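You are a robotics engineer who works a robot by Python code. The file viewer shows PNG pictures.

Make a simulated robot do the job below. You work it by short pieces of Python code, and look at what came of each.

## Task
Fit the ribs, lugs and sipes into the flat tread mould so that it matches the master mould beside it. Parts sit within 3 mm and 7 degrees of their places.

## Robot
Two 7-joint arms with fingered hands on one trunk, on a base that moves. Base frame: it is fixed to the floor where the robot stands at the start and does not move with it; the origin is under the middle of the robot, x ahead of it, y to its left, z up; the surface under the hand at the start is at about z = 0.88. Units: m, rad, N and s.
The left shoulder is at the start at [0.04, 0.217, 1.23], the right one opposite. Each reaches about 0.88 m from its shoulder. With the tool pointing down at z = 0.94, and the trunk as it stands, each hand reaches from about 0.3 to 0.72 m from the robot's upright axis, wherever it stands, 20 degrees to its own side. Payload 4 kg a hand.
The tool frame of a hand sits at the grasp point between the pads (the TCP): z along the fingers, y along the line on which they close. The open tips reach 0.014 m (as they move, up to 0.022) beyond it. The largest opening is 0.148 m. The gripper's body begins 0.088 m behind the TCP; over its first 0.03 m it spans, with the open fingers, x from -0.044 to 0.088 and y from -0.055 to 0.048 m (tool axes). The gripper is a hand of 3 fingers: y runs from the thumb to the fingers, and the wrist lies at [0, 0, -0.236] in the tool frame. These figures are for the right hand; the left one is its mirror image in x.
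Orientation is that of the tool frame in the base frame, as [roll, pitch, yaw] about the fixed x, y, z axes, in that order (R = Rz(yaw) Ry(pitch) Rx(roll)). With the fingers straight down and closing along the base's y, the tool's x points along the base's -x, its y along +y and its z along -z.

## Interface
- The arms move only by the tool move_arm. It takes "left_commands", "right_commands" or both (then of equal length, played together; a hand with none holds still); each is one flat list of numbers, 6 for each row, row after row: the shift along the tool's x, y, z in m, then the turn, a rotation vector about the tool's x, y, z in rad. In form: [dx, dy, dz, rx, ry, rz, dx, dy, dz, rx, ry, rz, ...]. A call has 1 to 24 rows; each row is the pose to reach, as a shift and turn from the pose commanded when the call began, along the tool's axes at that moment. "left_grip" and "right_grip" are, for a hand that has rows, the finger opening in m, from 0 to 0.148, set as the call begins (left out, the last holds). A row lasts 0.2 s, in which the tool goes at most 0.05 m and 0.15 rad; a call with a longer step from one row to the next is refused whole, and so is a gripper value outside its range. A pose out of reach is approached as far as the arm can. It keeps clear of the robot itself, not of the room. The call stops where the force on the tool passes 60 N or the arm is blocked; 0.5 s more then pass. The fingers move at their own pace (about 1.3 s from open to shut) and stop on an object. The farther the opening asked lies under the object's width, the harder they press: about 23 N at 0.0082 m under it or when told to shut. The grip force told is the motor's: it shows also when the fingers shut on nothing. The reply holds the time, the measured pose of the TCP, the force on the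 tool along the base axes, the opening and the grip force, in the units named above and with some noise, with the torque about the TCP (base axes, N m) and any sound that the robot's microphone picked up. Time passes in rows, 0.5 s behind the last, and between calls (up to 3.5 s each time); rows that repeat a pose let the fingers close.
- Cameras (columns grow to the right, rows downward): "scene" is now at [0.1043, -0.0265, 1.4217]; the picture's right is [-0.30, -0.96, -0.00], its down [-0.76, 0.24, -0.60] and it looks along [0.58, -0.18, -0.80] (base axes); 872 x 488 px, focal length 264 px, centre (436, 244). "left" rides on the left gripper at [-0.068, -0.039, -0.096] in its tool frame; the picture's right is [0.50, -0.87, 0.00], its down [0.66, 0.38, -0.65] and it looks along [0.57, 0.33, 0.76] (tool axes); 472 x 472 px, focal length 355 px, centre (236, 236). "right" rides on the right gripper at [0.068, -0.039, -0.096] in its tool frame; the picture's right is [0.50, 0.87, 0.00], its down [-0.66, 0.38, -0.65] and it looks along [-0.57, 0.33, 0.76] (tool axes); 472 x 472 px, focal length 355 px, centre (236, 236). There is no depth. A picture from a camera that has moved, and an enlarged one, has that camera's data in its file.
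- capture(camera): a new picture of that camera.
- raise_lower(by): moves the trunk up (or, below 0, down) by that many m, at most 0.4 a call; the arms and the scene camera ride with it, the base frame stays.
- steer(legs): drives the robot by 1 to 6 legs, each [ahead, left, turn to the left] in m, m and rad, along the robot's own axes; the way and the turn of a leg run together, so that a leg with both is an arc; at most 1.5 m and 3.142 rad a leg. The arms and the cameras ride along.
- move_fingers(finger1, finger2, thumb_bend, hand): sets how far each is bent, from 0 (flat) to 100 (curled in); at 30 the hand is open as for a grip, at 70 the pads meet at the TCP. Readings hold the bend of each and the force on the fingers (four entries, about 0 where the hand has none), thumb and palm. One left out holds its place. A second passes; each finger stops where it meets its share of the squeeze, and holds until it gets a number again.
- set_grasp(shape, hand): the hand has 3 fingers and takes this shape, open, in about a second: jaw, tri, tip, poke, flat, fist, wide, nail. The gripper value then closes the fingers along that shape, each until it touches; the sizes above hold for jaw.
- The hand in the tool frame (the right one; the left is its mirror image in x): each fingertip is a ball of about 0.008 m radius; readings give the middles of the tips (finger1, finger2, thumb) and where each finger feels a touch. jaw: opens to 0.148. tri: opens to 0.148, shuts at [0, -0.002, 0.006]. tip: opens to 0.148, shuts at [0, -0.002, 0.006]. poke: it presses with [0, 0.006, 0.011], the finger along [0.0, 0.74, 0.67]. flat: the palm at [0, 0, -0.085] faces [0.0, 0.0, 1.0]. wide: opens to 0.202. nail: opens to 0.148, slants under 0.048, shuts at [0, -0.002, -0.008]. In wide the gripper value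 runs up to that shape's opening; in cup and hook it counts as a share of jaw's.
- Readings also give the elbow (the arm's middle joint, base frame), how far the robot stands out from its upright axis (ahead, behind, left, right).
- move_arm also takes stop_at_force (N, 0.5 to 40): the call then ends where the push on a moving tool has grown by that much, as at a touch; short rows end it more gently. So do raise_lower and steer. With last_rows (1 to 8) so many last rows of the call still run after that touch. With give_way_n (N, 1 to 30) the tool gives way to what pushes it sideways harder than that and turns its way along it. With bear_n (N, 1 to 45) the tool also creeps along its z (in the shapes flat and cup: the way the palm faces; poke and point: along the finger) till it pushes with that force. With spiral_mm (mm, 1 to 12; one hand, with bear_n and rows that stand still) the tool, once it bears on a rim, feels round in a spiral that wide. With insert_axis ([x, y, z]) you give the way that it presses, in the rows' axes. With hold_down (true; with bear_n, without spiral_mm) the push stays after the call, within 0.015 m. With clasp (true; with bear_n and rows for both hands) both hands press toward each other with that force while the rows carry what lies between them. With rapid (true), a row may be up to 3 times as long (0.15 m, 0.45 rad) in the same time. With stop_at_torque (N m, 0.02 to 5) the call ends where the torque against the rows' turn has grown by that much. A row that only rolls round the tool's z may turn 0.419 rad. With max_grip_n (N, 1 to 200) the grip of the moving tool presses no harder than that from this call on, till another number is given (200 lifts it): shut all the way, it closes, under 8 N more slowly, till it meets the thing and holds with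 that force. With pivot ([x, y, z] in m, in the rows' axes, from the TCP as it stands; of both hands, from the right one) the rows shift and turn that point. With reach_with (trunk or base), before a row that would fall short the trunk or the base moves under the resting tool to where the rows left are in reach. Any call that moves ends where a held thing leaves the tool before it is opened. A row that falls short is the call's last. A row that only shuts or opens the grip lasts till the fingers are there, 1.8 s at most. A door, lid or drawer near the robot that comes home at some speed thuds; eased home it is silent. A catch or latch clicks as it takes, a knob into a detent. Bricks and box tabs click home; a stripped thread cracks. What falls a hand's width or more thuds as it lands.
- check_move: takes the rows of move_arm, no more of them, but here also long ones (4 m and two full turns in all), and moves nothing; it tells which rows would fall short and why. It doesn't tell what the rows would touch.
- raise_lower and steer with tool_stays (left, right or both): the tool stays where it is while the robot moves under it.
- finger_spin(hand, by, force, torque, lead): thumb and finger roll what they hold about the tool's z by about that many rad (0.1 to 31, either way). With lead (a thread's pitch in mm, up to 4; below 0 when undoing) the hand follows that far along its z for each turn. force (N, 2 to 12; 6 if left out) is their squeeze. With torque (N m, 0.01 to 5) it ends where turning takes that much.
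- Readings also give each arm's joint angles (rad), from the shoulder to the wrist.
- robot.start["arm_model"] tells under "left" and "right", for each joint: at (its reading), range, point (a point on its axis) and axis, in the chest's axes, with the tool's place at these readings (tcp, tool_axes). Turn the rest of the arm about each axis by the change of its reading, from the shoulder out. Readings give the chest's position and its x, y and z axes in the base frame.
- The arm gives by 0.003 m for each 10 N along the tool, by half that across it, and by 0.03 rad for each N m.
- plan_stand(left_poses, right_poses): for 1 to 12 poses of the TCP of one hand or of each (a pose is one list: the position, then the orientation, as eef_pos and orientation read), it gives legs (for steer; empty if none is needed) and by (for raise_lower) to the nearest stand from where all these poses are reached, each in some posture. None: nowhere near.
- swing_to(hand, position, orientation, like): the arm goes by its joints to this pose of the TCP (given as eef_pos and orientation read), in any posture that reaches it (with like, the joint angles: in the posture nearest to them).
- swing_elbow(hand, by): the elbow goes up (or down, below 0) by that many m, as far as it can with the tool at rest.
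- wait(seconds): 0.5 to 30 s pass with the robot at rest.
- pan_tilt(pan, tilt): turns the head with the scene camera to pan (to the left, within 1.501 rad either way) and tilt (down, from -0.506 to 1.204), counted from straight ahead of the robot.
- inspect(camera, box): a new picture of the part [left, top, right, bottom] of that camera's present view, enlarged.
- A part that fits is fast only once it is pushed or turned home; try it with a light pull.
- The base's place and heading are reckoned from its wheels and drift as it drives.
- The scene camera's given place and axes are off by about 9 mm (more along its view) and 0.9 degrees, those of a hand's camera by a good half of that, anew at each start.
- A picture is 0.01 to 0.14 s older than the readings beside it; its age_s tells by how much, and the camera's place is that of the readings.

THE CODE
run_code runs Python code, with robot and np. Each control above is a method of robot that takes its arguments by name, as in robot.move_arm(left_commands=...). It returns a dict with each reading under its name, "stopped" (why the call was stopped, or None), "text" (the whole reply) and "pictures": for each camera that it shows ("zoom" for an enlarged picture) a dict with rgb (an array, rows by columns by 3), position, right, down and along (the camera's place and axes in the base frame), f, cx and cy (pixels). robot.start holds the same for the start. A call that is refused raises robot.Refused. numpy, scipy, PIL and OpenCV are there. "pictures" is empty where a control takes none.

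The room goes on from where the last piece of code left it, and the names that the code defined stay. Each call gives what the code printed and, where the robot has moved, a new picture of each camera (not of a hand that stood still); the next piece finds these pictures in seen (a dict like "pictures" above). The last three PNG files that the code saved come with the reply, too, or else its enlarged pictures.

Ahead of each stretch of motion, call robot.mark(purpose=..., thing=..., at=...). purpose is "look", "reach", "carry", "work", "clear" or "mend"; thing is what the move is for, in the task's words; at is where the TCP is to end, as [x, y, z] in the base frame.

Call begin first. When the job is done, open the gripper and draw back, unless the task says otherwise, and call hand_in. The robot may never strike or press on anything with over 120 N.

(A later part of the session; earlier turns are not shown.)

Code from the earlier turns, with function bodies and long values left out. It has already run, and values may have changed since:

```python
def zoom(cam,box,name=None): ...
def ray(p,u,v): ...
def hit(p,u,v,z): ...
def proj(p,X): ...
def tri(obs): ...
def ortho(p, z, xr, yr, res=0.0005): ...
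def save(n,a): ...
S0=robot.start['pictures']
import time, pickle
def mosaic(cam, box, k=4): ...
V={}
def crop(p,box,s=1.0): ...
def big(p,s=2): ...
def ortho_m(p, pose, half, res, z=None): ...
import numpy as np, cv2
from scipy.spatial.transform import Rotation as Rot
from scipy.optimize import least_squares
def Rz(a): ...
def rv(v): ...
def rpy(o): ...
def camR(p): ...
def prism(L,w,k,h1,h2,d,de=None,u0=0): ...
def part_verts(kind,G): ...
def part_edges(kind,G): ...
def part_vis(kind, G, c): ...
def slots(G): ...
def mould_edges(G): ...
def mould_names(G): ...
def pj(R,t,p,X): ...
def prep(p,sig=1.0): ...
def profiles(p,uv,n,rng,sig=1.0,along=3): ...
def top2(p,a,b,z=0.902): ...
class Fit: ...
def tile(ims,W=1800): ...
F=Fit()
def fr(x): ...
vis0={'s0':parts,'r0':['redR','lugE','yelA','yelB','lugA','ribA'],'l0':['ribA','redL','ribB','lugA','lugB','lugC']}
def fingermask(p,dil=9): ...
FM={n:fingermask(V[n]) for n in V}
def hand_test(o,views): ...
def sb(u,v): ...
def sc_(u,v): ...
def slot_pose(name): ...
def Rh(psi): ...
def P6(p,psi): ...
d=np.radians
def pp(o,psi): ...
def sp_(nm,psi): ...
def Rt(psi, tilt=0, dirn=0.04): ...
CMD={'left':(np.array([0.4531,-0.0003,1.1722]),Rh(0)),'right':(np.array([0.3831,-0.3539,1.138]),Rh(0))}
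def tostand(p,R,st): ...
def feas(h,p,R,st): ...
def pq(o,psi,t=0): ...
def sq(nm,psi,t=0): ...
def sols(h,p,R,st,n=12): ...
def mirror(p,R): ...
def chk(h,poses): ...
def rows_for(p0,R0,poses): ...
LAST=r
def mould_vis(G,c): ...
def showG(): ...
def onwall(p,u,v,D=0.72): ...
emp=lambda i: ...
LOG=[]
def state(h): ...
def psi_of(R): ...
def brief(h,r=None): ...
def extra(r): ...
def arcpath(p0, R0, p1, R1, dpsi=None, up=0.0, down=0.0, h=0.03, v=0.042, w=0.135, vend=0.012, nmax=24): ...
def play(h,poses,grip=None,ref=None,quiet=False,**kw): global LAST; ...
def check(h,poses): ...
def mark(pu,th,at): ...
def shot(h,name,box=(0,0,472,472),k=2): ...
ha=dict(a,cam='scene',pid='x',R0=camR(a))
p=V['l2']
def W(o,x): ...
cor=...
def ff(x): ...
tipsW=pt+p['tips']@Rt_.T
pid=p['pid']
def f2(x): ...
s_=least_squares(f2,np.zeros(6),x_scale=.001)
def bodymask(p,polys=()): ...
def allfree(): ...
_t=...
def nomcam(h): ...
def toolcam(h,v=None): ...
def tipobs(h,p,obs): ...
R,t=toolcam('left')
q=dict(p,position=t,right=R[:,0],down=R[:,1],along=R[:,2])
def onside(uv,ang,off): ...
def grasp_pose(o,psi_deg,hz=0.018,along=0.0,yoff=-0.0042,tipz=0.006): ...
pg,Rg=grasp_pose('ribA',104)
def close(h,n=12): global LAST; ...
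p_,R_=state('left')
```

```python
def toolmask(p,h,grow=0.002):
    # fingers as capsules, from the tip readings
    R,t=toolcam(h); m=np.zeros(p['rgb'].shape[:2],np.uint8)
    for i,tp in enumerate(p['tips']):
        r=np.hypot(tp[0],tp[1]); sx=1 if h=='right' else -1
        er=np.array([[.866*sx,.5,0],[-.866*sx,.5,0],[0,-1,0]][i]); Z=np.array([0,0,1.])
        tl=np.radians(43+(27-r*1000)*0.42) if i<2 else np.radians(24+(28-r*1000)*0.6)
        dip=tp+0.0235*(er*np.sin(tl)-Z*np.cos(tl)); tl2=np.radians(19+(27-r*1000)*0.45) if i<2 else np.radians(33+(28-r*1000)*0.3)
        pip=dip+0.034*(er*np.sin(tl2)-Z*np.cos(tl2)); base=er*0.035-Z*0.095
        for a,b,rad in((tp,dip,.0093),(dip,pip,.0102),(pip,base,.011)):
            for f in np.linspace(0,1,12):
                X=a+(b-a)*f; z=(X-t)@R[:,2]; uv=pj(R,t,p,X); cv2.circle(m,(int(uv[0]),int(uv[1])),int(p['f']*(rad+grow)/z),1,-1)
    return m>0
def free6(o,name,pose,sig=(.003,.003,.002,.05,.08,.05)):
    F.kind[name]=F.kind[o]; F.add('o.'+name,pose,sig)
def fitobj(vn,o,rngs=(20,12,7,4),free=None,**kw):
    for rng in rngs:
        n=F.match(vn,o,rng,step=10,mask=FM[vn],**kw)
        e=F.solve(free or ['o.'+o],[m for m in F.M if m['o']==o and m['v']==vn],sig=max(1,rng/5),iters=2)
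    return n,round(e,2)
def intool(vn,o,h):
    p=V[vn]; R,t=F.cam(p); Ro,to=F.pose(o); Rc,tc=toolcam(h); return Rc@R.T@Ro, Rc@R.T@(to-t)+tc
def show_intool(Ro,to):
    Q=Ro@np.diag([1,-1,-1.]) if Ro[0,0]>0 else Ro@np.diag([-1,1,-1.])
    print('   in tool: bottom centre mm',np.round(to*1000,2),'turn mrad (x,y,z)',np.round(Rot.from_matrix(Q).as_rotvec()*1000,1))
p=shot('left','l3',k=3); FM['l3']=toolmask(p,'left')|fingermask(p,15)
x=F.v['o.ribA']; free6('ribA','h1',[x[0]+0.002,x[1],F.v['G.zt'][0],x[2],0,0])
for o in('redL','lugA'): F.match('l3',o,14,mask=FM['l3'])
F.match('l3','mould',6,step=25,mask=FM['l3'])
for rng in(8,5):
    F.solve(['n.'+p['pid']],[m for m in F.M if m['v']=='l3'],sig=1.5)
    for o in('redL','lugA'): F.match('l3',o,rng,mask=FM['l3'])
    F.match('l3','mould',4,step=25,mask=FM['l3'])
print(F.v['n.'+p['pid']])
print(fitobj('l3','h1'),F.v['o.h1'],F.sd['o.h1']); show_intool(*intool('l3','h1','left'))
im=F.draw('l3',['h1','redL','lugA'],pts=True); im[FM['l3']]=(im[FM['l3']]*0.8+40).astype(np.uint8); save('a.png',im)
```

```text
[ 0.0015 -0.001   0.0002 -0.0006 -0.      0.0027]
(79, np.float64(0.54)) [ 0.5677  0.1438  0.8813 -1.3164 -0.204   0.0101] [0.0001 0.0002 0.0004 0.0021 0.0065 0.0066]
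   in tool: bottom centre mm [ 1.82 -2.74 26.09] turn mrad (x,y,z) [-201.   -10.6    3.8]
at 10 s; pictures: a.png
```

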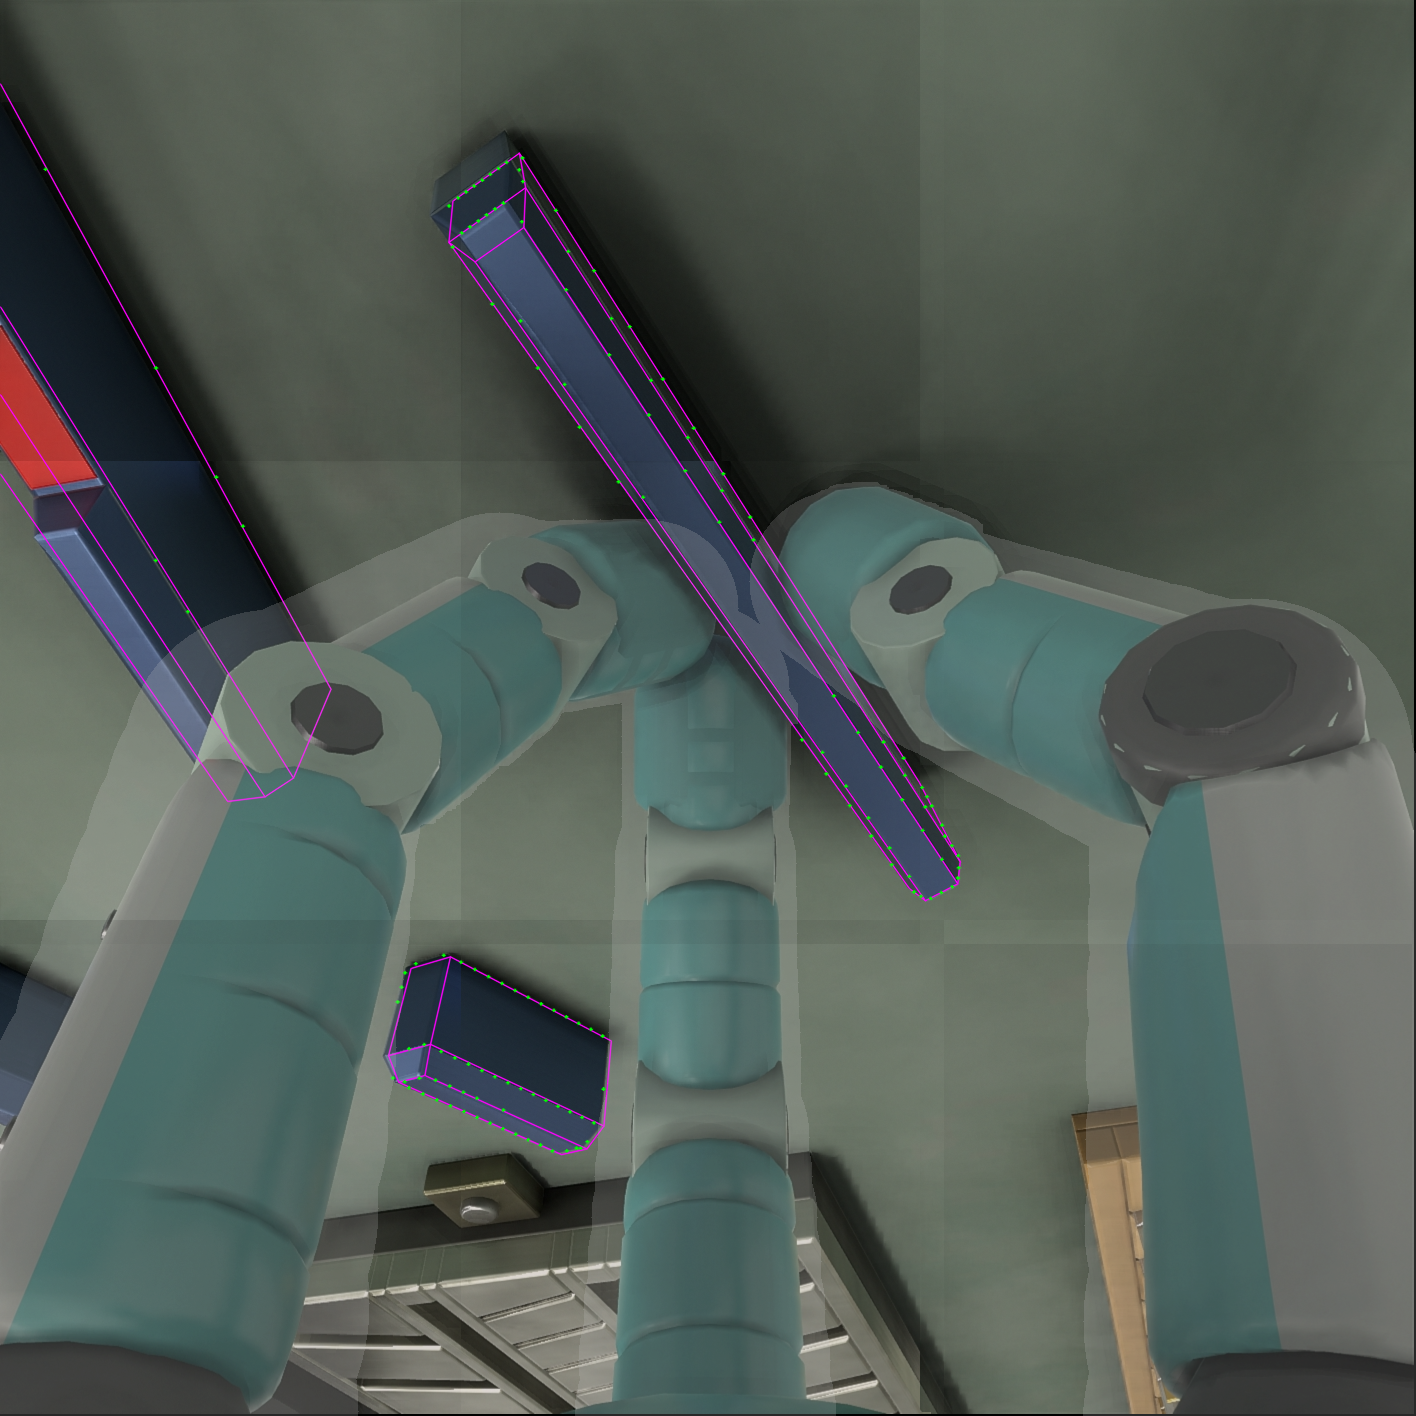

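```python
def score(vn,o):
    # mean edge strength right on the model's edges
    p=V[vn];G_=F.G();R,t=F.cam(p);Ro,to=F.pose(o);E=F.edges(o,G_);vis=F.vis(o,G_,Ro.T@(t-to));uvE=pj(R,t,p,E@Ro.T+to);U=[];N=[];Wt=[];H,W_=p['rgb'].shape[:2]
    for e,vv in zip(uvE,vis):
        L=np.linalg.norm(e[1]-e[0])
        if vv==0 or L<8: continue
        m=int(np.clip(L/8,2,16));a=np.linspace(.1,.9,m)[:,None];dd=(e[1]-e[0])/L
        U.append(e[0]*(1-a)+e[1]*a);N.append(np.tile([-dd[1],dd[0]],(m,1)));Wt+=[1.0 if vv==1 else 0.5]*m
    U=np.vstack(U);N=np.vstack(N);Wt=np.array(Wt);ok=(U[:,0]>5)&(U[:,0]<W_-5)&(U[:,1]>5)&(U[:,1]<H-5);U,N,Wt=U[ok],N[ok],Wt[ok]
    ok=~FM[vn][U[:,1].astype(int),U[:,0].astype(int)];U,N,Wt=U[ok],N[ok],Wt[ok]
    ss,pr=profiles(p,U,N,1.5);g=np.linalg.norm(pr[:,2:]-pr[:,:-2],axis=2).max(1)
    return float((np.minimum(g,0.15)*Wt).sum()/Wt.sum()/0.15)
def multifit(vn,o,du=(-.003,0,.003),dv=(-.002,0,.002),rolls=(0,),rngs=(12,7,4),verbose=False):
    x0=F.v['o.'+o].copy();res=[]
    for a in du:
        for b in dv:
            for ro in rolls:
                x=x0.copy();yaw=x[3] if len(x)==6 else x[2];x[:2]+=(Rz(yaw)@[a,b,0])[:2]
                if len(x)==6: x[4]+=ro
                F.v['o.'+o]=x;fitobj(vn,o,rngs);res.append((score(vn,o),F.v['o.'+o].copy()))
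    res.sort(key=lambda r:-r[0])
    if verbose:
        for s_,x in res[:5]: print('   ',round(s_,3),x)
    F.v['o.'+o]=res[0][1];r=fitobj(vn,o,(4,3));return round(score(vn,o),3),r
t0=time.time()
free6('ribA','h1',[x[0]+0.001,x[1],F.v['G.zt'][0]+.0005,x[2],-0.1,0],(.004,.004,.002,.05,.15,.05))
print(multifit('l3','h1',rolls=(-.07,.07),verbose=True),F.v['o.h1'],F.sd['o.h1'],time.time()-t0); show_intool(*intool('l3','h1','left'))
save('a.png',F.draw('l3',['h1'],[350,80,1050,950],1.5))
```

```text
0.817 [ 0.5677  0.1438  0.8813 -1.3168 -0.2062  0.0104]
    0.81 [ 0.5677  0.1438  0.8813 -1.3158 -0.2018  0.0104]
    0.731 [ 0.5672  0.1483  0.8837 -1.3102 -0.2104 -0.0224]
    0.723 [ 0.5673  0.1483  0.8837 -1.3099 -0.2069 -0.0218]
    0.645 [ 0.5684  0.144   0.8812 -1.3292 -0.2     0.0084]
(0.817, (75, np.float64(0.45))) [ 0.5677  0.1438  0.8813 -1.3168 -0.2059  0.0108] [0.0001 0.0002 0.0004 0.0021 0.0064 0.0069] 0.44696998596191406
   in tool: bottom centre mm [ 1.81 -2.74 26.04] turn mrad (x,y,z) [-202.9  -11.3    4.2]
at 10 s; pictures: a.png
```

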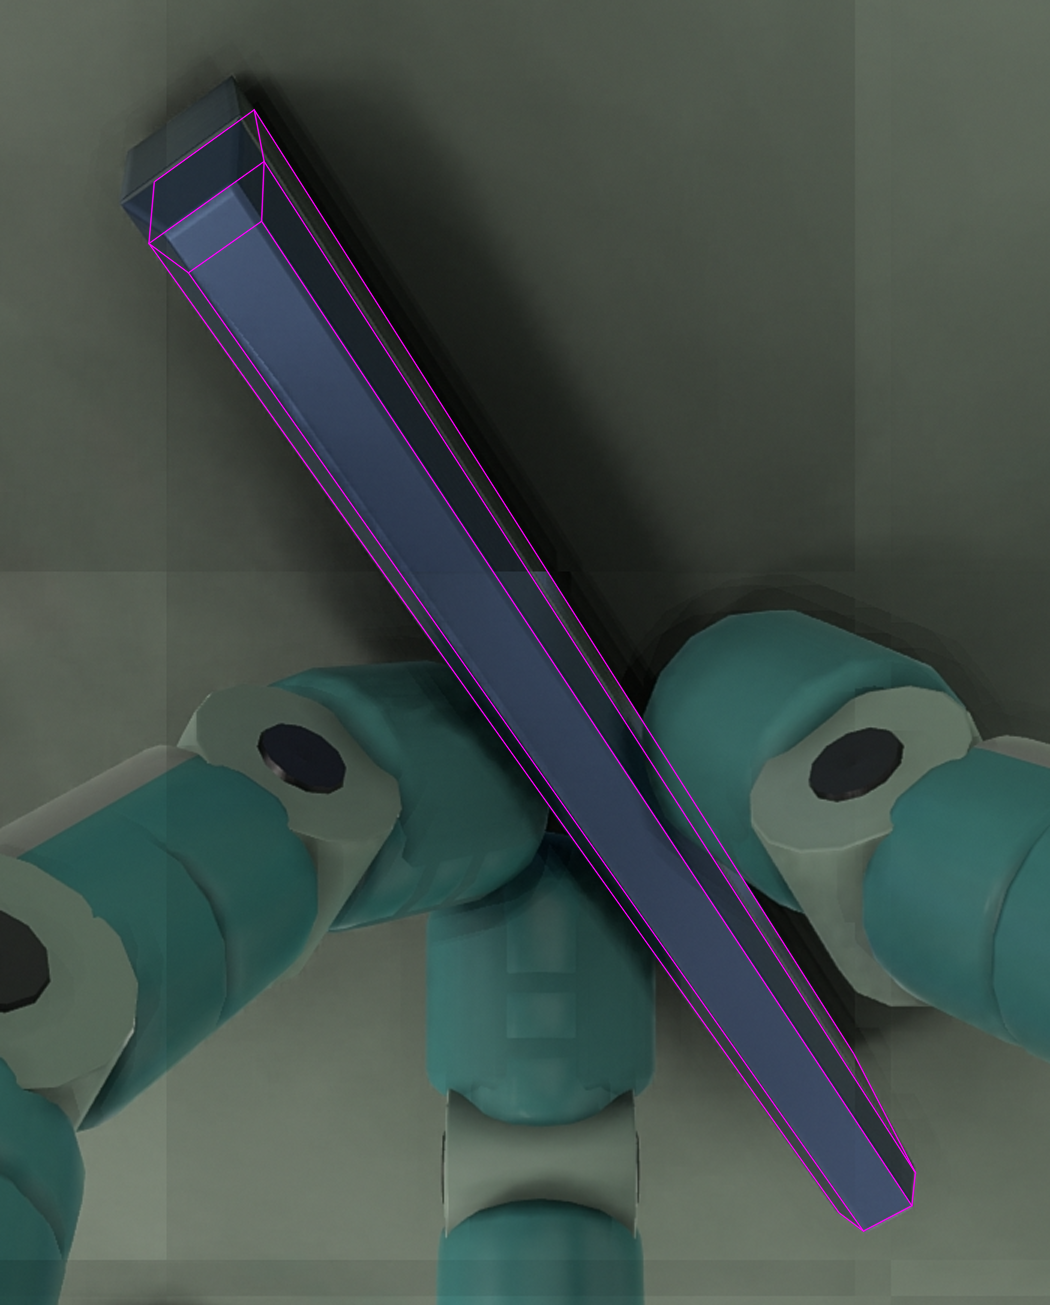

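```python
g=F.G();L,w=g['rL']/2,g['rw']/2
cl_=[([-L,w,0],(232,75)),([-L,w,g['h1']],(243,115)),([-L,-w,g['h1']],(121,204)),([-L+g['rde'],w-g['d'],g['h2']],(232,183)),([-L+g['rde'],-w+g['d'],g['h2']],(167,231)),([L-g['rde'],-w+g['d'],g['h2']],(864,1230)),([L-g['rde'],w-g['d'],g['h2']],(912,1206))]
R,t=F.cam(V['l3'])
def f3(x):
    F.v['o.h1']=x.copy(); return np.concatenate([pj(R,t,V['l3'],W('h1',X))-(np.array(uv)/1.5+[350,80]) for X,uv in cl_])
s_=least_squares(f3,F.v['o.h1'],x_scale=.001); print(np.round(f3(s_.x),1),s_.x,score('l3','h1'))
print(fitobj('l3','h1',(5,4,3)),F.v['o.h1'],F.sd['o.h1'],score('l3','h1')); show_intool(*intool('l3','h1','left'))
save('a.png',F.draw('l3',['h1'],[350,80,1050,950],1.5,pts=True))
```

```text
[ 0.5 -0.4 -1.6  2.5  0.7  0.2  3.7 -3.  -3.2  0.9 -0.5  0.7  0.4 -0.8] [ 0.5676  0.1467  0.8834 -1.3164 -0.2141  0.0049] 0.8471138258310322
(97, np.float64(0.25)) [ 0.5675  0.1467  0.8834 -1.3158 -0.2105  0.0057] [0.0001 0.0002 0.0004 0.0018 0.0059 0.0052] 0.8411834150726019
   in tool: bottom centre mm [-1.03 -3.31 23.99] turn mrad (x,y,z) [-207.5   -6.1    3.3]
at 10 s; pictures: a.png
```

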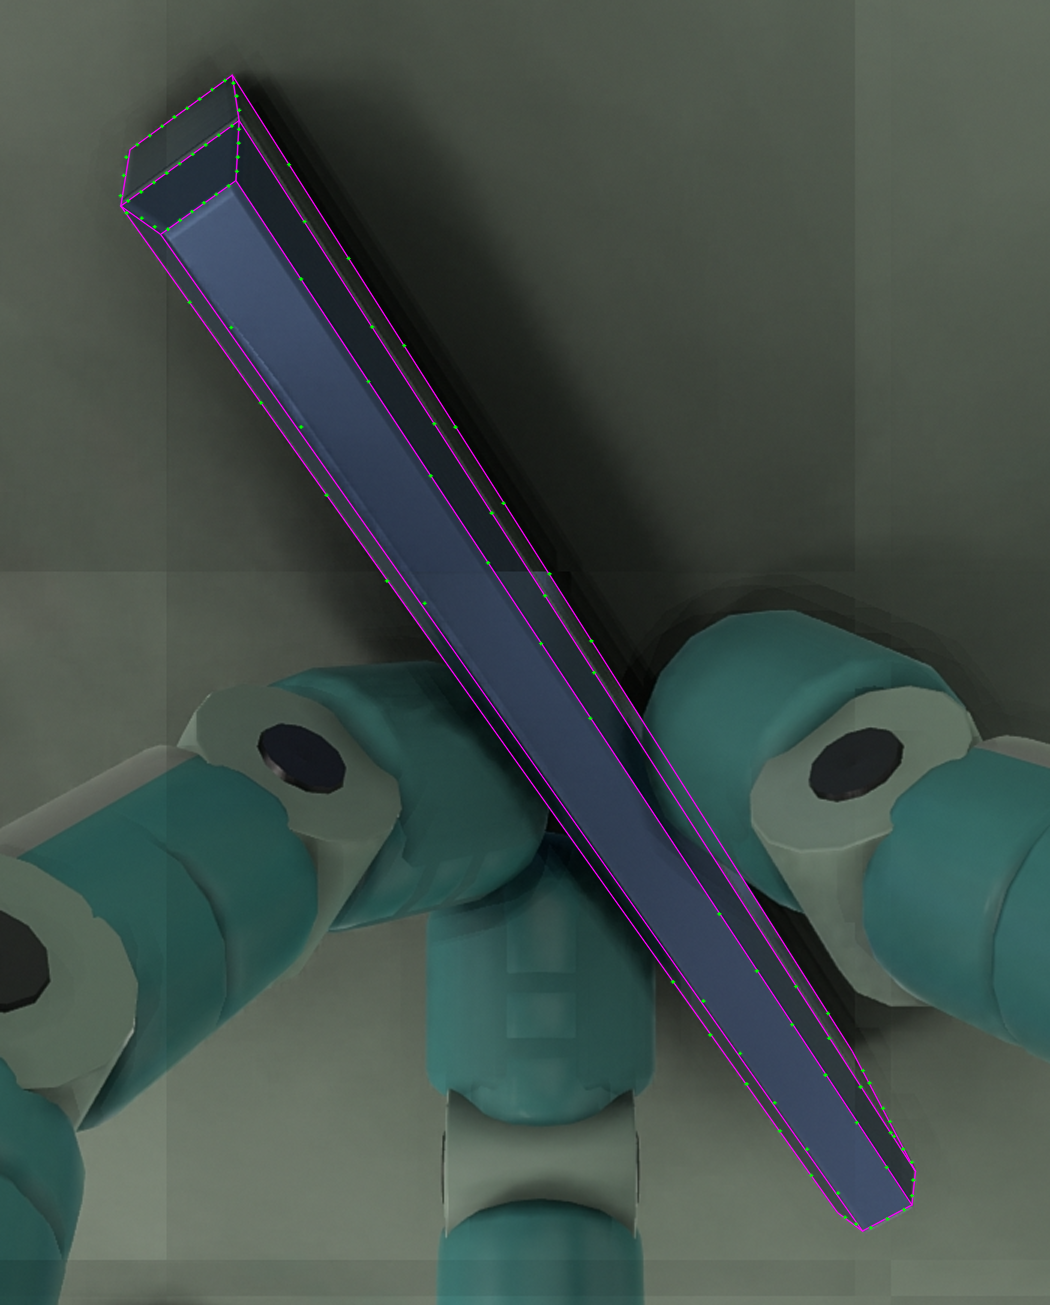

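```python
pt,Rt_=state('left'); p=V['l3']; print('l3',Rt_.T@(p['position']-pt),np.round(Rot.from_matrix(nomcam('left')[0].T@Rt_.T@camR(p)).as_rotvec(),4))
for h,n,pp_,oo in(('left','l1',[0.5025,-0.255,1.1722],[-3.141,-0.002,3.141]),('right','r1',[0.4341,-0.6086,1.1397],[3.139,-0.001,3.138])):
    print(n,rpy(oo).T@(V[n]['position']-pp_),np.round(Rot.from_matrix(nomcam(h)[0].T@rpy(oo).T@camR(V[n])).as_rotvec(),4))
for _,_,tx in LOG: print([l for l in tx.split('\n') if l.startswith(('right_eef','right_ori','chest pos','robot x'))])
print([l for l in LAST['text'].split('\n') if l.startswith(('right_eef','right_ori','chest pos','robot x'))])
for c in('right','scene'): print(c,robot.capture(camera=c)['pictures'][c]['position'])
print(V['r1']['position'],V['s1']['position'],ha['position'])
```

```text
l3 [-0.0687 -0.0391 -0.0963] [ 0.0004 -0.0005 -0.0001]
l1 [-0.068  -0.0381 -0.0959] [ 0.0016  0.0012 -0.0005]
r1 [ 0.0699 -0.0384 -0.0969] [ 0.0024 -0.0008 -0.0019]
['right_eef_pos: [0.4321, -0.6084, 1.1401]', 'right_orientation: [3.139, -0.001, 3.138]', 'robot x, y, heading: [0.0495, -0.2516, -0.0]', 'chest position: [0.054, -0.254, 1.2295]']
['right_eef_pos: [0.4321, -0.6084, 1.1401]', 'right_orientation: [3.139, -0.001, 3.138]', 'robot x, y, heading: [0.0495, -0.2516, -0.0]', 'chest position: [0.054, -0.2541, 1.2295]']
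['right_eef_pos: [0.4322, -0.6085, 1.14]', 'right_orientation: [3.139, -0.001, 3.138]', 'robot x, y, heading: [0.0495, -0.2516, -0.0]', 'chest position: [0.0539, -0.2541, 1.2295]']
right [ 0.3652 -0.6468  1.2356]
scene [ 0.1535 -0.2781  1.4218]
[ 0.3642 -0.647   1.2366] [ 0.154  -0.2802  1.4217] [ 0.1535 -0.278   1.4218]
at 10 s; pictures: none, as the robot has not moved
```

```python
def blend(p,h,pt,Rt_,wt=0.7):
    if 'raw' not in p: p['raw']=(np.array(p['position']),camR(p))
    Rc,tc=nomcam(h); tc=np.array([0.068*np.sign(tc[0]),-0.039,-0.096]); R=Rt_@Rc; t=pt+Rt_@tc
    R=rv(wt*Rot.from_matrix(R@p['raw'][1].T).as_rotvec())@p['raw'][1]; t=wt*t+(1-wt)*p['raw'][0]
    p.update(position=t,right=R[:,0],down=R[:,1],along=R[:,2],R0=R)
_nc=nomcam
def nomcam(h):
    R,t=_nc(h); return R,np.array([0.068*np.sign(t[0]),-0.039,-0.096])
for n in('l2','l3'): blend(V[n],'left',*V[n]['tcp'])
blend(V['l0'],'left',np.array(robot.start['left_eef_pos']),rpy(robot.start['left_orientation']),.5); blend(V['r0'],'right',np.array(robot.start['right_eef_pos']),rpy(robot.start['right_orientation']),.5)
blend(V['l1'],'left',np.array([0.5025,-0.255,1.1722]),rpy([-3.141,-0.002,3.141]),.5); blend(V['r1'],'right',np.array([0.4341,-0.6086,1.1397]),rpy([3.139,-0.001,3.138]),.5)
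for n in F.pr:
    if n.startswith('n.'): F.pr[n][1][:]=[.0007]*3+[.0012]*3
print(F.solve(allfree(),iters=3)); 
for n in F.v:
    if n[:2] in('ca','n.') or n in('o.mould','G.zt'): print(n,F.v[n])
def shot(h,name,box=(0,0,472,472),k=2):
    if (box[2]-box[0])>472/k+1 or (box[3]-box[1])>472/k+1: p=mosaic(h,list(box),k)
    else: p=dict(robot.inspect(camera=h,box=list(box))['pictures']['zoom'],cam=h)
    if h!='scene':
        p['tcp']=state(h); p['tips']=np.array(LAST[h+'_fingertips']); blend(p,h,*p['tcp'])
    V[name]=p; pid='%s@%.1f'%(h,LAST['t'])
    if 'n.'+pid not in F.v: F.add('n.'+pid,np.zeros(6),[.0007]*3+[.0012]*3)
    F.add_view(name,p,pid=pid); FM[name]=(toolmask(p,h,0.0015)|fingermask(p,15)) if h!='scene' else fingermask(p); return p
def held_init(vn,name,kind,h,Rin,tin,sig=(.003,.003,.003,.05,.15,.1)):
    R,t=F.cam(V[vn]); Rc,tc=toolcam(h); Rw=R@Rc.T@Rin; tw=R@Rc.T@(tin-tc)+t
    yaw=np.arctan2(Rw[1,0],Rw[0,0])
    for i in range(4):
        v=Rot.from_matrix(Rz(-yaw)@Rw).as_rotvec(); yaw+=v[2]
    F.kind[name]=kind; F.add('o.'+name,[*tw,yaw,v[0],v[1]],sig)
IN=intool('l3','h1','left')
pt,Rt_=state('left'); mark('carry','rib',slot_pose('ribFL')[0]+[0,0,.015])
play('left',[(pt+[0,0,z],Rt_) for z in(0.006,0.017,0.028)],max_grip_n=16); print(LAST['left_fingertips'],LAST['left_finger forces'])
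p=shot('left','l4',box=(100,0,380,340),k=3); held_init('l4','h2','rib','left',*IN)
print(multifit('l4','h2',du=(-.001,0,.001),dv=(0,),rolls=(0,.1,.2),verbose=True)); show_intool(*intool('l4','h2','left'))
save('a.png',F.draw('l4',['h2'],pts=True))
```

```text
0.337373497043184
G.zt [0.8815]
cam.scene [ 0.0008 -0.001   0.0159  0.0077  0.0013  0.001 ]
cam.left [ 0.0006 -0.0002 -0.0072 -0.0108 -0.0065 -0.003 ]
cam.right [-0.0009  0.0013  0.0062  0.0035  0.002  -0.0044]
n.s0 [ 0.      0.0002 -0.0001 -0.0002 -0.      0.    ]
n.r0 [ 0.0004  0.0001  0.0004 -0.0002  0.0001  0.0005]
n.l0 [-0.0004 -0.0003 -0.0004 -0.0004 -0.0002 -0.0006]
o.mould [ 0.4606 -0.1694  0.9024  0.0426  0.      0.    ]
n.s1 [-0.     -0.0002  0.0001  0.0002 -0.     -0.0001]
n.r1 [-0.0003 -0.0001 -0.0004  0.0001  0.     -0.0003]
n.l1 [ 0.0001  0.      0.0001  0.0006 -0.0002  0.    ]
n.left@7.3 [-0.      0.0006  0.0002 -0.0007 -0.0001  0.0001]
n.left@10.1 [ 0.0003 -0.0003  0.0002 -0.      0.      0.0005]
t 11.1 left p [0.5625 0.1426 0.936 ] psi 104.66 z-axis [-0.0025 -0.0007] F [-0.2, 0.7, -1.9] T [0.03, 0.01, -0.01] w 0.007 g 15.5 stop None
   >> left joints allow a turn about the tool's z of: [3.316, -3.142]
   err mm [-0.9 -2.   1.1] mrad [0. 0. 0.] rows 3
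[[-0.0052, 0.0047, 0.0063], [0.0068, 0.0054, 0.0048], [-0.0004, -0.015, 0.0058]] [0.0, 0.0, 0.1, 0.0, 14.9, 0.0]
    0.898 [ 0.5659  0.1439  0.9111 -1.3122 -0.1025 -0.0008]
    0.897 [ 0.5659  0.1439  0.9111 -1.3121 -0.1026 -0.0008]
    0.886 [ 0.5659  0.1438  0.9109 -1.3127 -0.1167 -0.0014]
    0.886 [ 0.5659  0.1438  0.9109 -1.3127 -0.1169 -0.0013]
    0.886 [ 0.5659  0.1438  0.9109 -1.3127 -0.1168 -0.0014]
(0.886, (90, np.float64(0.29)))
   in tool: bottom centre mm [-0.22 -3.43 24.99] turn mrad (x,y,z) [-114.     1.    -2.9]
at 11 s; pictures: scene, left, a.png
```

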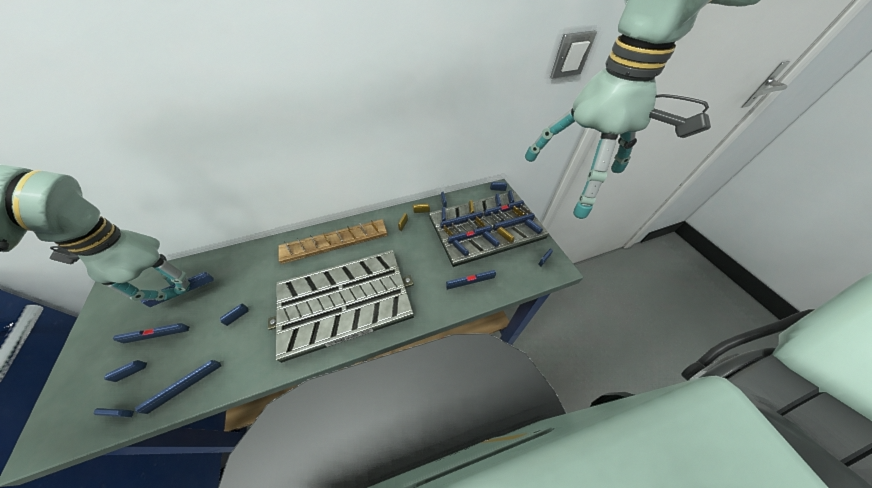

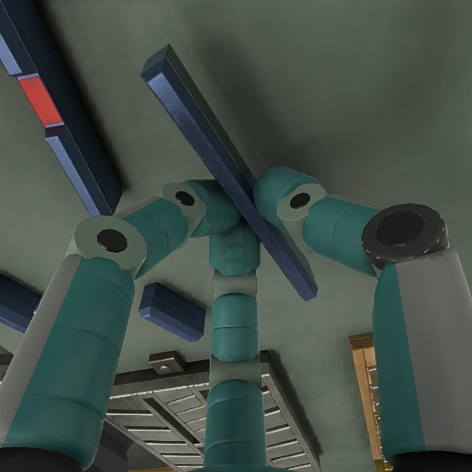

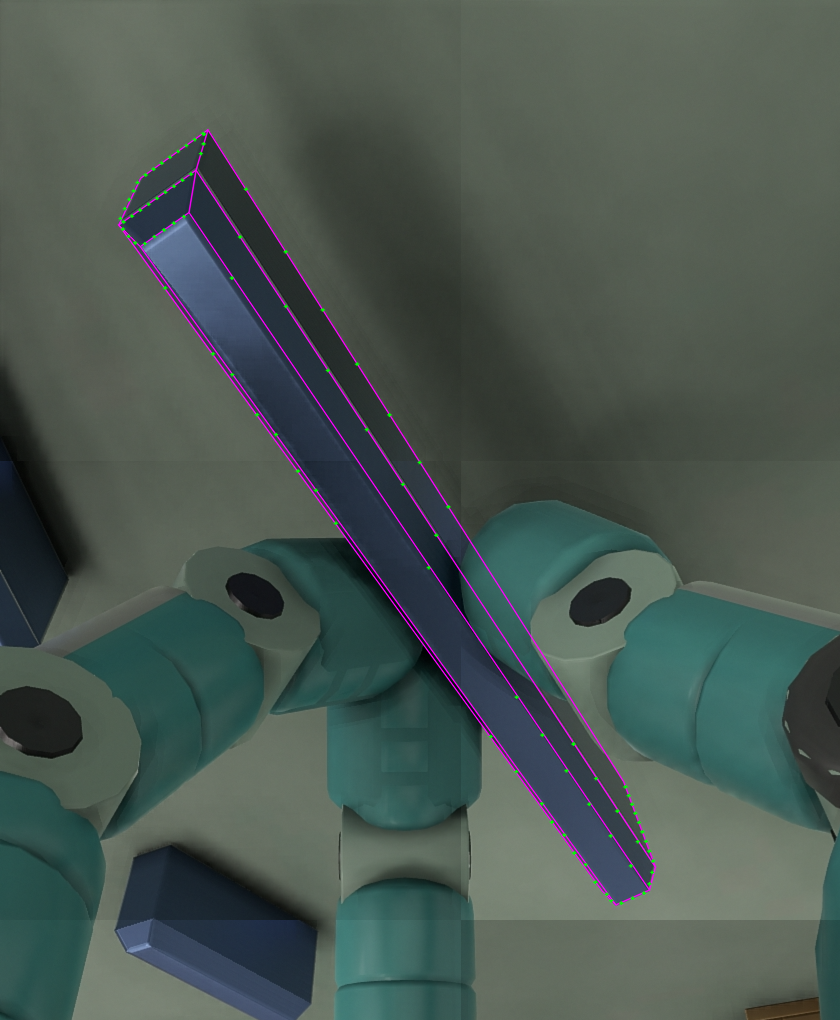

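```python
p=shot('left','l4',k=3)
def heldmask(vn,o,dil=25):
    p=V[vn];R,t=F.cam(p);Ro,to=F.pose(o);uv=pj(R,t,p,F.edges(o,F.G()).reshape(-1,3)@Ro.T+to);m=np.zeros(p['rgb'].shape[:2],np.uint8)
    cv2.fillConvexPoly(m,cv2.convexHull(uv.astype(np.int32)),1);return cv2.dilate(m,np.ones((dil,dil),np.uint8))>0
def register(vn,objs,rngs=(14,8,5,4),mask=None,mould=True,skip=None):
    pid=V[vn]['pid'];mask=FM[vn] if mask is None else mask; old=F.pr['n.'+pid][1].copy(); F.pr['n.'+pid][1][:]=[.002]*3+[.003]*3
    for rng in rngs:
        for o in objs: F.match(vn,o,rng,mask=mask)
        if mould: F.match(vn,'mould',min(rng,8),step=20,mask=mask,skip=skip)
        e=F.solve(['n.'+pid],[m for m in F.M if m['v']==vn and (m['o'] in objs or m['o']=='mould')],sig=max(1,rng/5),iters=2)
    F.pr['n.'+pid][1][:]=old; return round(e,2),np.round(F.v['n.'+pid]*1000,2),np.round(F.sd['n.'+pid]*1000,2)
def truetcp(vn,h):
    R,t=F.cam(V[vn]);Rc,tc=toolcam(h);Rt=R@Rc.T;return t-Rt@tc,Rt
print(register('l4',['redL','lugA'],mask=FM['l4']|heldmask('l4','h2')))
for n in('l2','l3','l4'):
    p=V[n];pt,Rt_=p['tcp'];ci=p['raw'][0]-Rt_@nomcam('left')[1];tt,RR=truetcp(n,'left')
    print(n,'reading',pt,'by cam reading',ci,'by picture',tt,np.degrees(psi_of(RR)),RR[:2,2])
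print(LAST['text'])
```

```text
(np.float64(0.55), array([ 0.88,  1.23, -0.27, -0.63, -0.74,  1.06]), array([0.28, 0.37, 0.44, 1.01, 1.16, 0.73]))
l2 reading [0.5594 0.1564 0.9373] by cam reading [0.5615 0.1551 0.9375] by picture [0.56   0.1566 0.9376] 104.66588576400666 [-0.0024 -0.0016]
l3 reading [0.5634 0.1446 0.9069] by cam reading [0.5633 0.1453 0.9072] by picture [0.5637 0.1445 0.9072] 104.68170446108171 [-0.0027 -0.0006]
l4 reading [0.5625 0.1426 0.936 ] by cam reading [0.5632 0.1434 0.9355] by picture [0.5635 0.144  0.9356] 104.68672983812343 [-0.0019 -0.0019]
t: 11.1
left_eef_pos: [0.5625, 0.1426, 0.936]
left_orientation: [3.139, 0.0, -1.315]
left_wrist_force: [-0.2, 0.7, -1.9]
left_wrist_torque: [0.03, 0.01, -0.01]
left_width: 0.007
left_grip_force: 15.5
left_shape: jaw
left_bend: [71.0, 70.0, 66.0]
left_finger forces: [0.0, 0.0, 0.1, 0.0, 14.9, 0.0]
left_fingertips: [[-0.0052, 0.0047, 0.0063], [0.0068, 0.0054, 0.0048], [-0.0004, -0.015, 0.0058]]
left_touch: [-, -, [0.0003, -0.0096, 0.0068]]
left_joint angles: [1.513, 1.019, -1.665, 1.546, -2.119, 1.712, 0.265]
left_elbow: [0.3079, 0.2588, 1.2137]
right_eef_pos: [0.4321, -0.6084, 1.1401]
right_orientation: [3.139, -0.001, 3.138]
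right_wrist_force: [0.9, -0.1, -0.6]
right_wrist_torque: [-0.01, -0.04, 0.01]
right_width: 0.1479
right_grip_force: 0.1
right_shape: jaw
right_bend: [30.0, 30.0, 30.0]
right_finger forces: [0.1, 0.0, 0.1, 0.0, 0.0, 0.0]
right_fingertips: [[0.0707, 0.0409, 0.0058], [-0.0712, 0.0416, 0.0067], [0.0005, -0.0819, 0.0067]]
right_joint angles: [-0.361, 2.224, 0.428, 2.044, -1.477, 1.538, 1.777]
right_elbow: [0.1965, -0.7515, 1.4357]
left joints allow a turn about the tool's z of: [3.316, -3.142]
trunk travel left (down, up): [-0.4, 0.106]
robot x, y, heading: [0.0495, -0.2517, -0.0]
stands out: [0.573, 0.276, 0.58, 0.58]
chest position: [0.0542, -0.2541, 1.2295]
chest axes: [[1.0, -0.0027, -0.0038], [0.0027, 1.0, -0.0002], [0.0038, 0.0002, 1.0]]
head pan, tilt: [-0.3, 0.918]
at 11 s; pictures: 260_zoom.png, 261_zoom.png, 262_zoom.png
```

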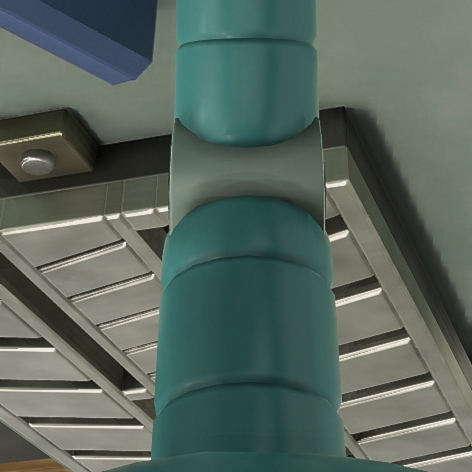

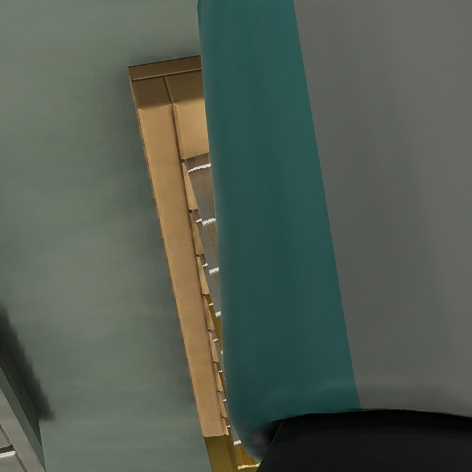

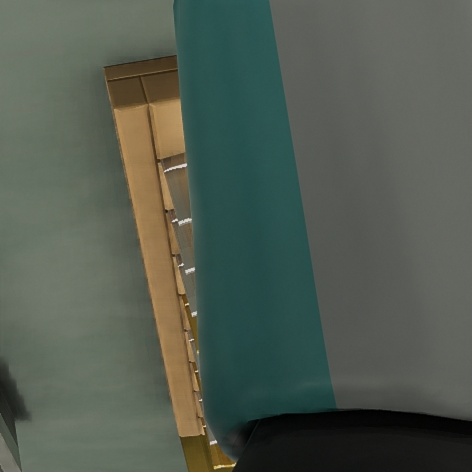

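```python
def blend(p,h,pt,Rt_,wt=0.5):
    if 'raw' not in p: p['raw']=(np.array(p['position']),camR(p))
    Rc,tc=nomcam(h); R=Rt_@Rc; t=pt+Rt_@tc
    R=rv(wt*Rot.from_matrix(R@p['raw'][1].T).as_rotvec())@p['raw'][1]; t=wt*t+(1-wt)*p['raw'][0]
    p.update(position=t,right=R[:,0],down=R[:,1],along=R[:,2],R0=R)
def target(slot,IN,hgt,psi_deg,shift=(0,0)):
    c,a=slot_pose(slot); Rin,tin=IN; best=None
    for k in(0,1):
        Rp=Rz(a+k*np.pi); R=Rp@Rin.T; e=abs((psi_of(R)-np.radians(psi_deg)+np.pi)%(2*np.pi)-np.pi)
        if best is None or e<best[0]: best=(e,c+[0,0,hgt]+Rz(a)@[*shift,0]-R@tin,R)
    return best[1],best[2]
def go(h,p1,R1,grip=None,chk=False,**kw):
    ex={k:kw.pop(k) for k in list(kw) if k in('stop_at_force','max_grip_n')}
    path=arcpath(*CMD[h],p1,R1,**kw)
    if chk:
        tx=robot.check_move(**{h+'_commands':rows_for(*CMD[h],path)})['text'].split('\n')[0]
        if 'every row' not in tx: print(tx); raise RuntimeError('reach')
    play(h,path,grip=grip,ref=CMD[h],**ex); CMD[h]=(p1,R1)
    if LAST['stopped']: raise RuntimeError('stopped: '+str(LAST['stopped']))
IN=intool('l4','h2','left'); CMD['left']=truetcp('l4','left')
pT,RT_=target('ribFL',IN,0.008,92); print(pT,np.degrees(psi_of(RT_)),RT_[:,2])
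go('left',pT,RT_,up=0.002,down=0.008,h=0.025,chk=True)
p=shot('left','l5',k=3); held_init('l5','h3','rib','left',*IN)
print(multifit('l5','h3',du=(-.001,0,.001),dv=(0,),rolls=(0,.08),verbose=True)); show_intool(*intool('l5','h3','left'))
print(register('l5',[],rngs=(8,8,6,4,4),mask=FM['l5']|heldmask('l5','h3')))
save('a.png',F.draw('l5',['h3','mould'],pts=True))
```

```text
[ 0.4789 -0.1059  0.9347] 92.3319993195968 [ 0.1142  0.0049 -0.9934]
Traceback (most recent call last):
  File "code41", line 23, in <module>
    go('left',pT,RT_,up=0.002,down=0.008,h=0.025,chk=True)
    ~~^^^^^^^^^^^^^^^^^^^^^^^^^^^^^^^^^^^^^^^^^^^^^^^^^^^^
TypeError: go() got multiple values for argument 'h'
at 11 s; pictures: none, as the robot has not moved
```

```python
def go(hand,p1,R1,grip=None,chk=False,**kw):
    ex={k:kw.pop(k) for k in list(kw) if k in('stop_at_force','max_grip_n')}
    path=arcpath(*CMD[hand],p1,R1,**kw)
    if chk:
        tx=robot.check_move(**{hand+'_commands':rows_for(*CMD[hand],path)})['text'].split('\n')[0]
        if 'every row' not in tx: print(tx); raise RuntimeError('reach')
    play(hand,path,grip=grip,ref=CMD[hand],**ex); CMD[hand]=(p1,R1)
    if LAST['stopped']: raise RuntimeError('stopped: '+str(LAST['stopped']))
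go('left',pT,RT_,up=0.002,down=0.008,h=0.025,chk=True)
p=shot('left','l5',k=3); held_init('l5','h3','rib','left',*IN)
print(multifit('l5','h3',du=(-.001,0,.001),dv=(0,),rolls=(0,.08),verbose=True)); show_intool(*intool('l5','h3','left'))
print(register('l5',[],rngs=(8,8,6,4,4),mask=FM['l5']|heldmask('l5','h3')))
save('a.png',F.draw('l5',['mould'],pts=True))
```

```text
t 13.7 left p [ 0.4774 -0.1103  0.9327] psi 92.13 z-axis [0.1134 0.0012] F [0.3, -0.1, -2.5] T [-0.01, 0.02, 0.04] w 0.007 g 16.5 stop None
   >> left joints allow a turn about the tool's z of: [4.363, -2.443]
   err mm [-1.46 -4.44 -2.  ] mrad [-3.3  0.8 -3.9] rows 10
    0.853 [ 0.4836 -0.1088  0.9086 -1.5284 -0.0004 -0.0022]
    0.852 [ 0.4836 -0.1088  0.9086 -1.5284 -0.0005 -0.0023]
    0.736 [ 0.4834 -0.1115  0.9066 -1.5302  0.0066  0.004 ]
    0.564 [ 0.4837 -0.1088  0.9086 -1.5279  0.0937 -0.0038]
    0.559 [ 0.4838 -0.1088  0.9087 -1.5268  0.1776 -0.0058]
(0.853, (85, np.float64(0.31)))
   in tool: bottom centre mm [-0.2  -3.54 24.97] turn mrad (x,y,z) [-113.    -0.    -5.4]
(np.float64(0.75), array([ 0.24,  2.11,  1.  ,  1.17, -1.82,  2.26]), array([0.09, 0.05, 0.11, 0.76, 1.26, 0.5 ]))
at 14 s; pictures: scene, left, a.png
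```

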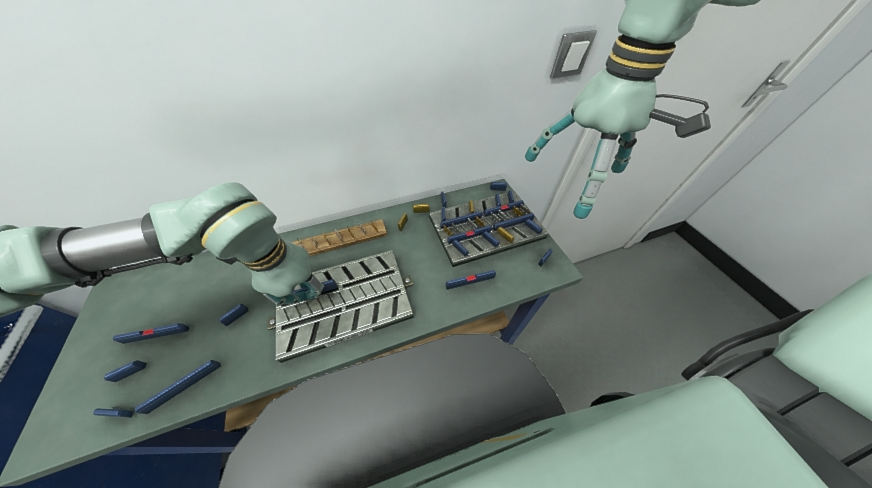

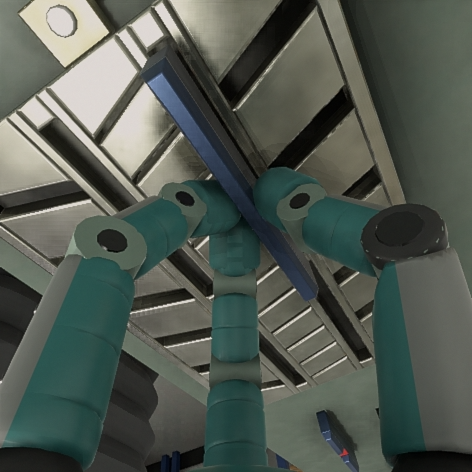

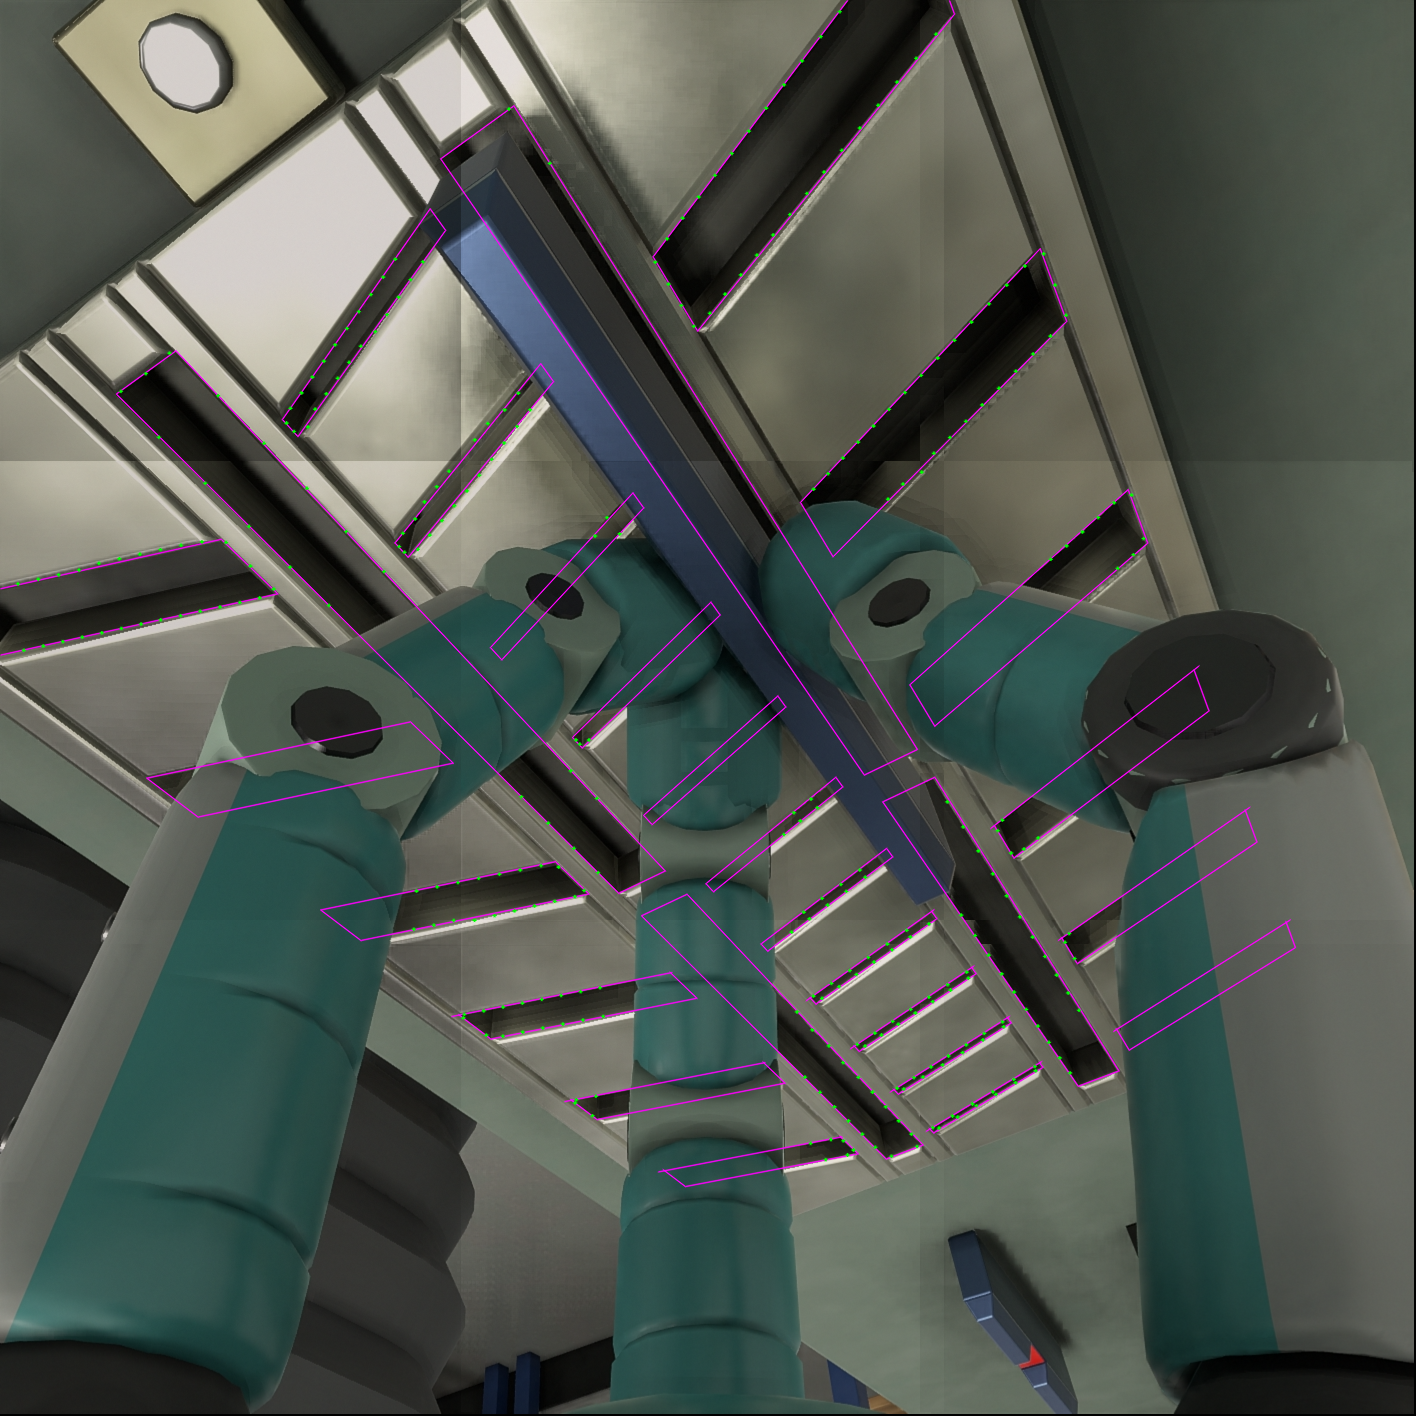

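```python
z6=robot.inspect(camera='left',box=[0,75,78,153])['pictures']['zoom']; z6=dict(z6,cam='left'); blend(z6,'left',*state('left')); z6['pid']=V['l5']['pid']; zc=F.calib(z6)
Ro,to=F.pose('mould')
def ortho_plane(p,o,eu,ev,nu,nv,res):
    A,B=np.meshgrid(np.arange(nu)*res,np.arange(nv)*res); X=o+A[...,None]*eu+B[...,None]*ev; uv=proj(p,X).astype(np.float32)
    return cv2.remap(p['rgb'],uv[...,0]-0.5,uv[...,1]-0.5,cv2.INTER_CUBIC)
im=ortho_plane(zc,Ro@[-0.012,0.137,0]+to,Ro@[-1,0,0],Ro@[0,-1,0],1200,1100,0.000025)
save('a.png',np.hstack([cv2.resize(z6['rgb'],(1100,1100),interpolation=cv2.INTER_CUBIC),im]))
```

```text
at 14 s; pictures: none, as the robot has not moved
```

```python
save('a.png',cv2.resize(z6['rgb'],(1100,1100),interpolation=cv2.INTER_CUBIC)); save('b.png',im)
```

```text
at 14 s; pictures: a.png, b.png
```

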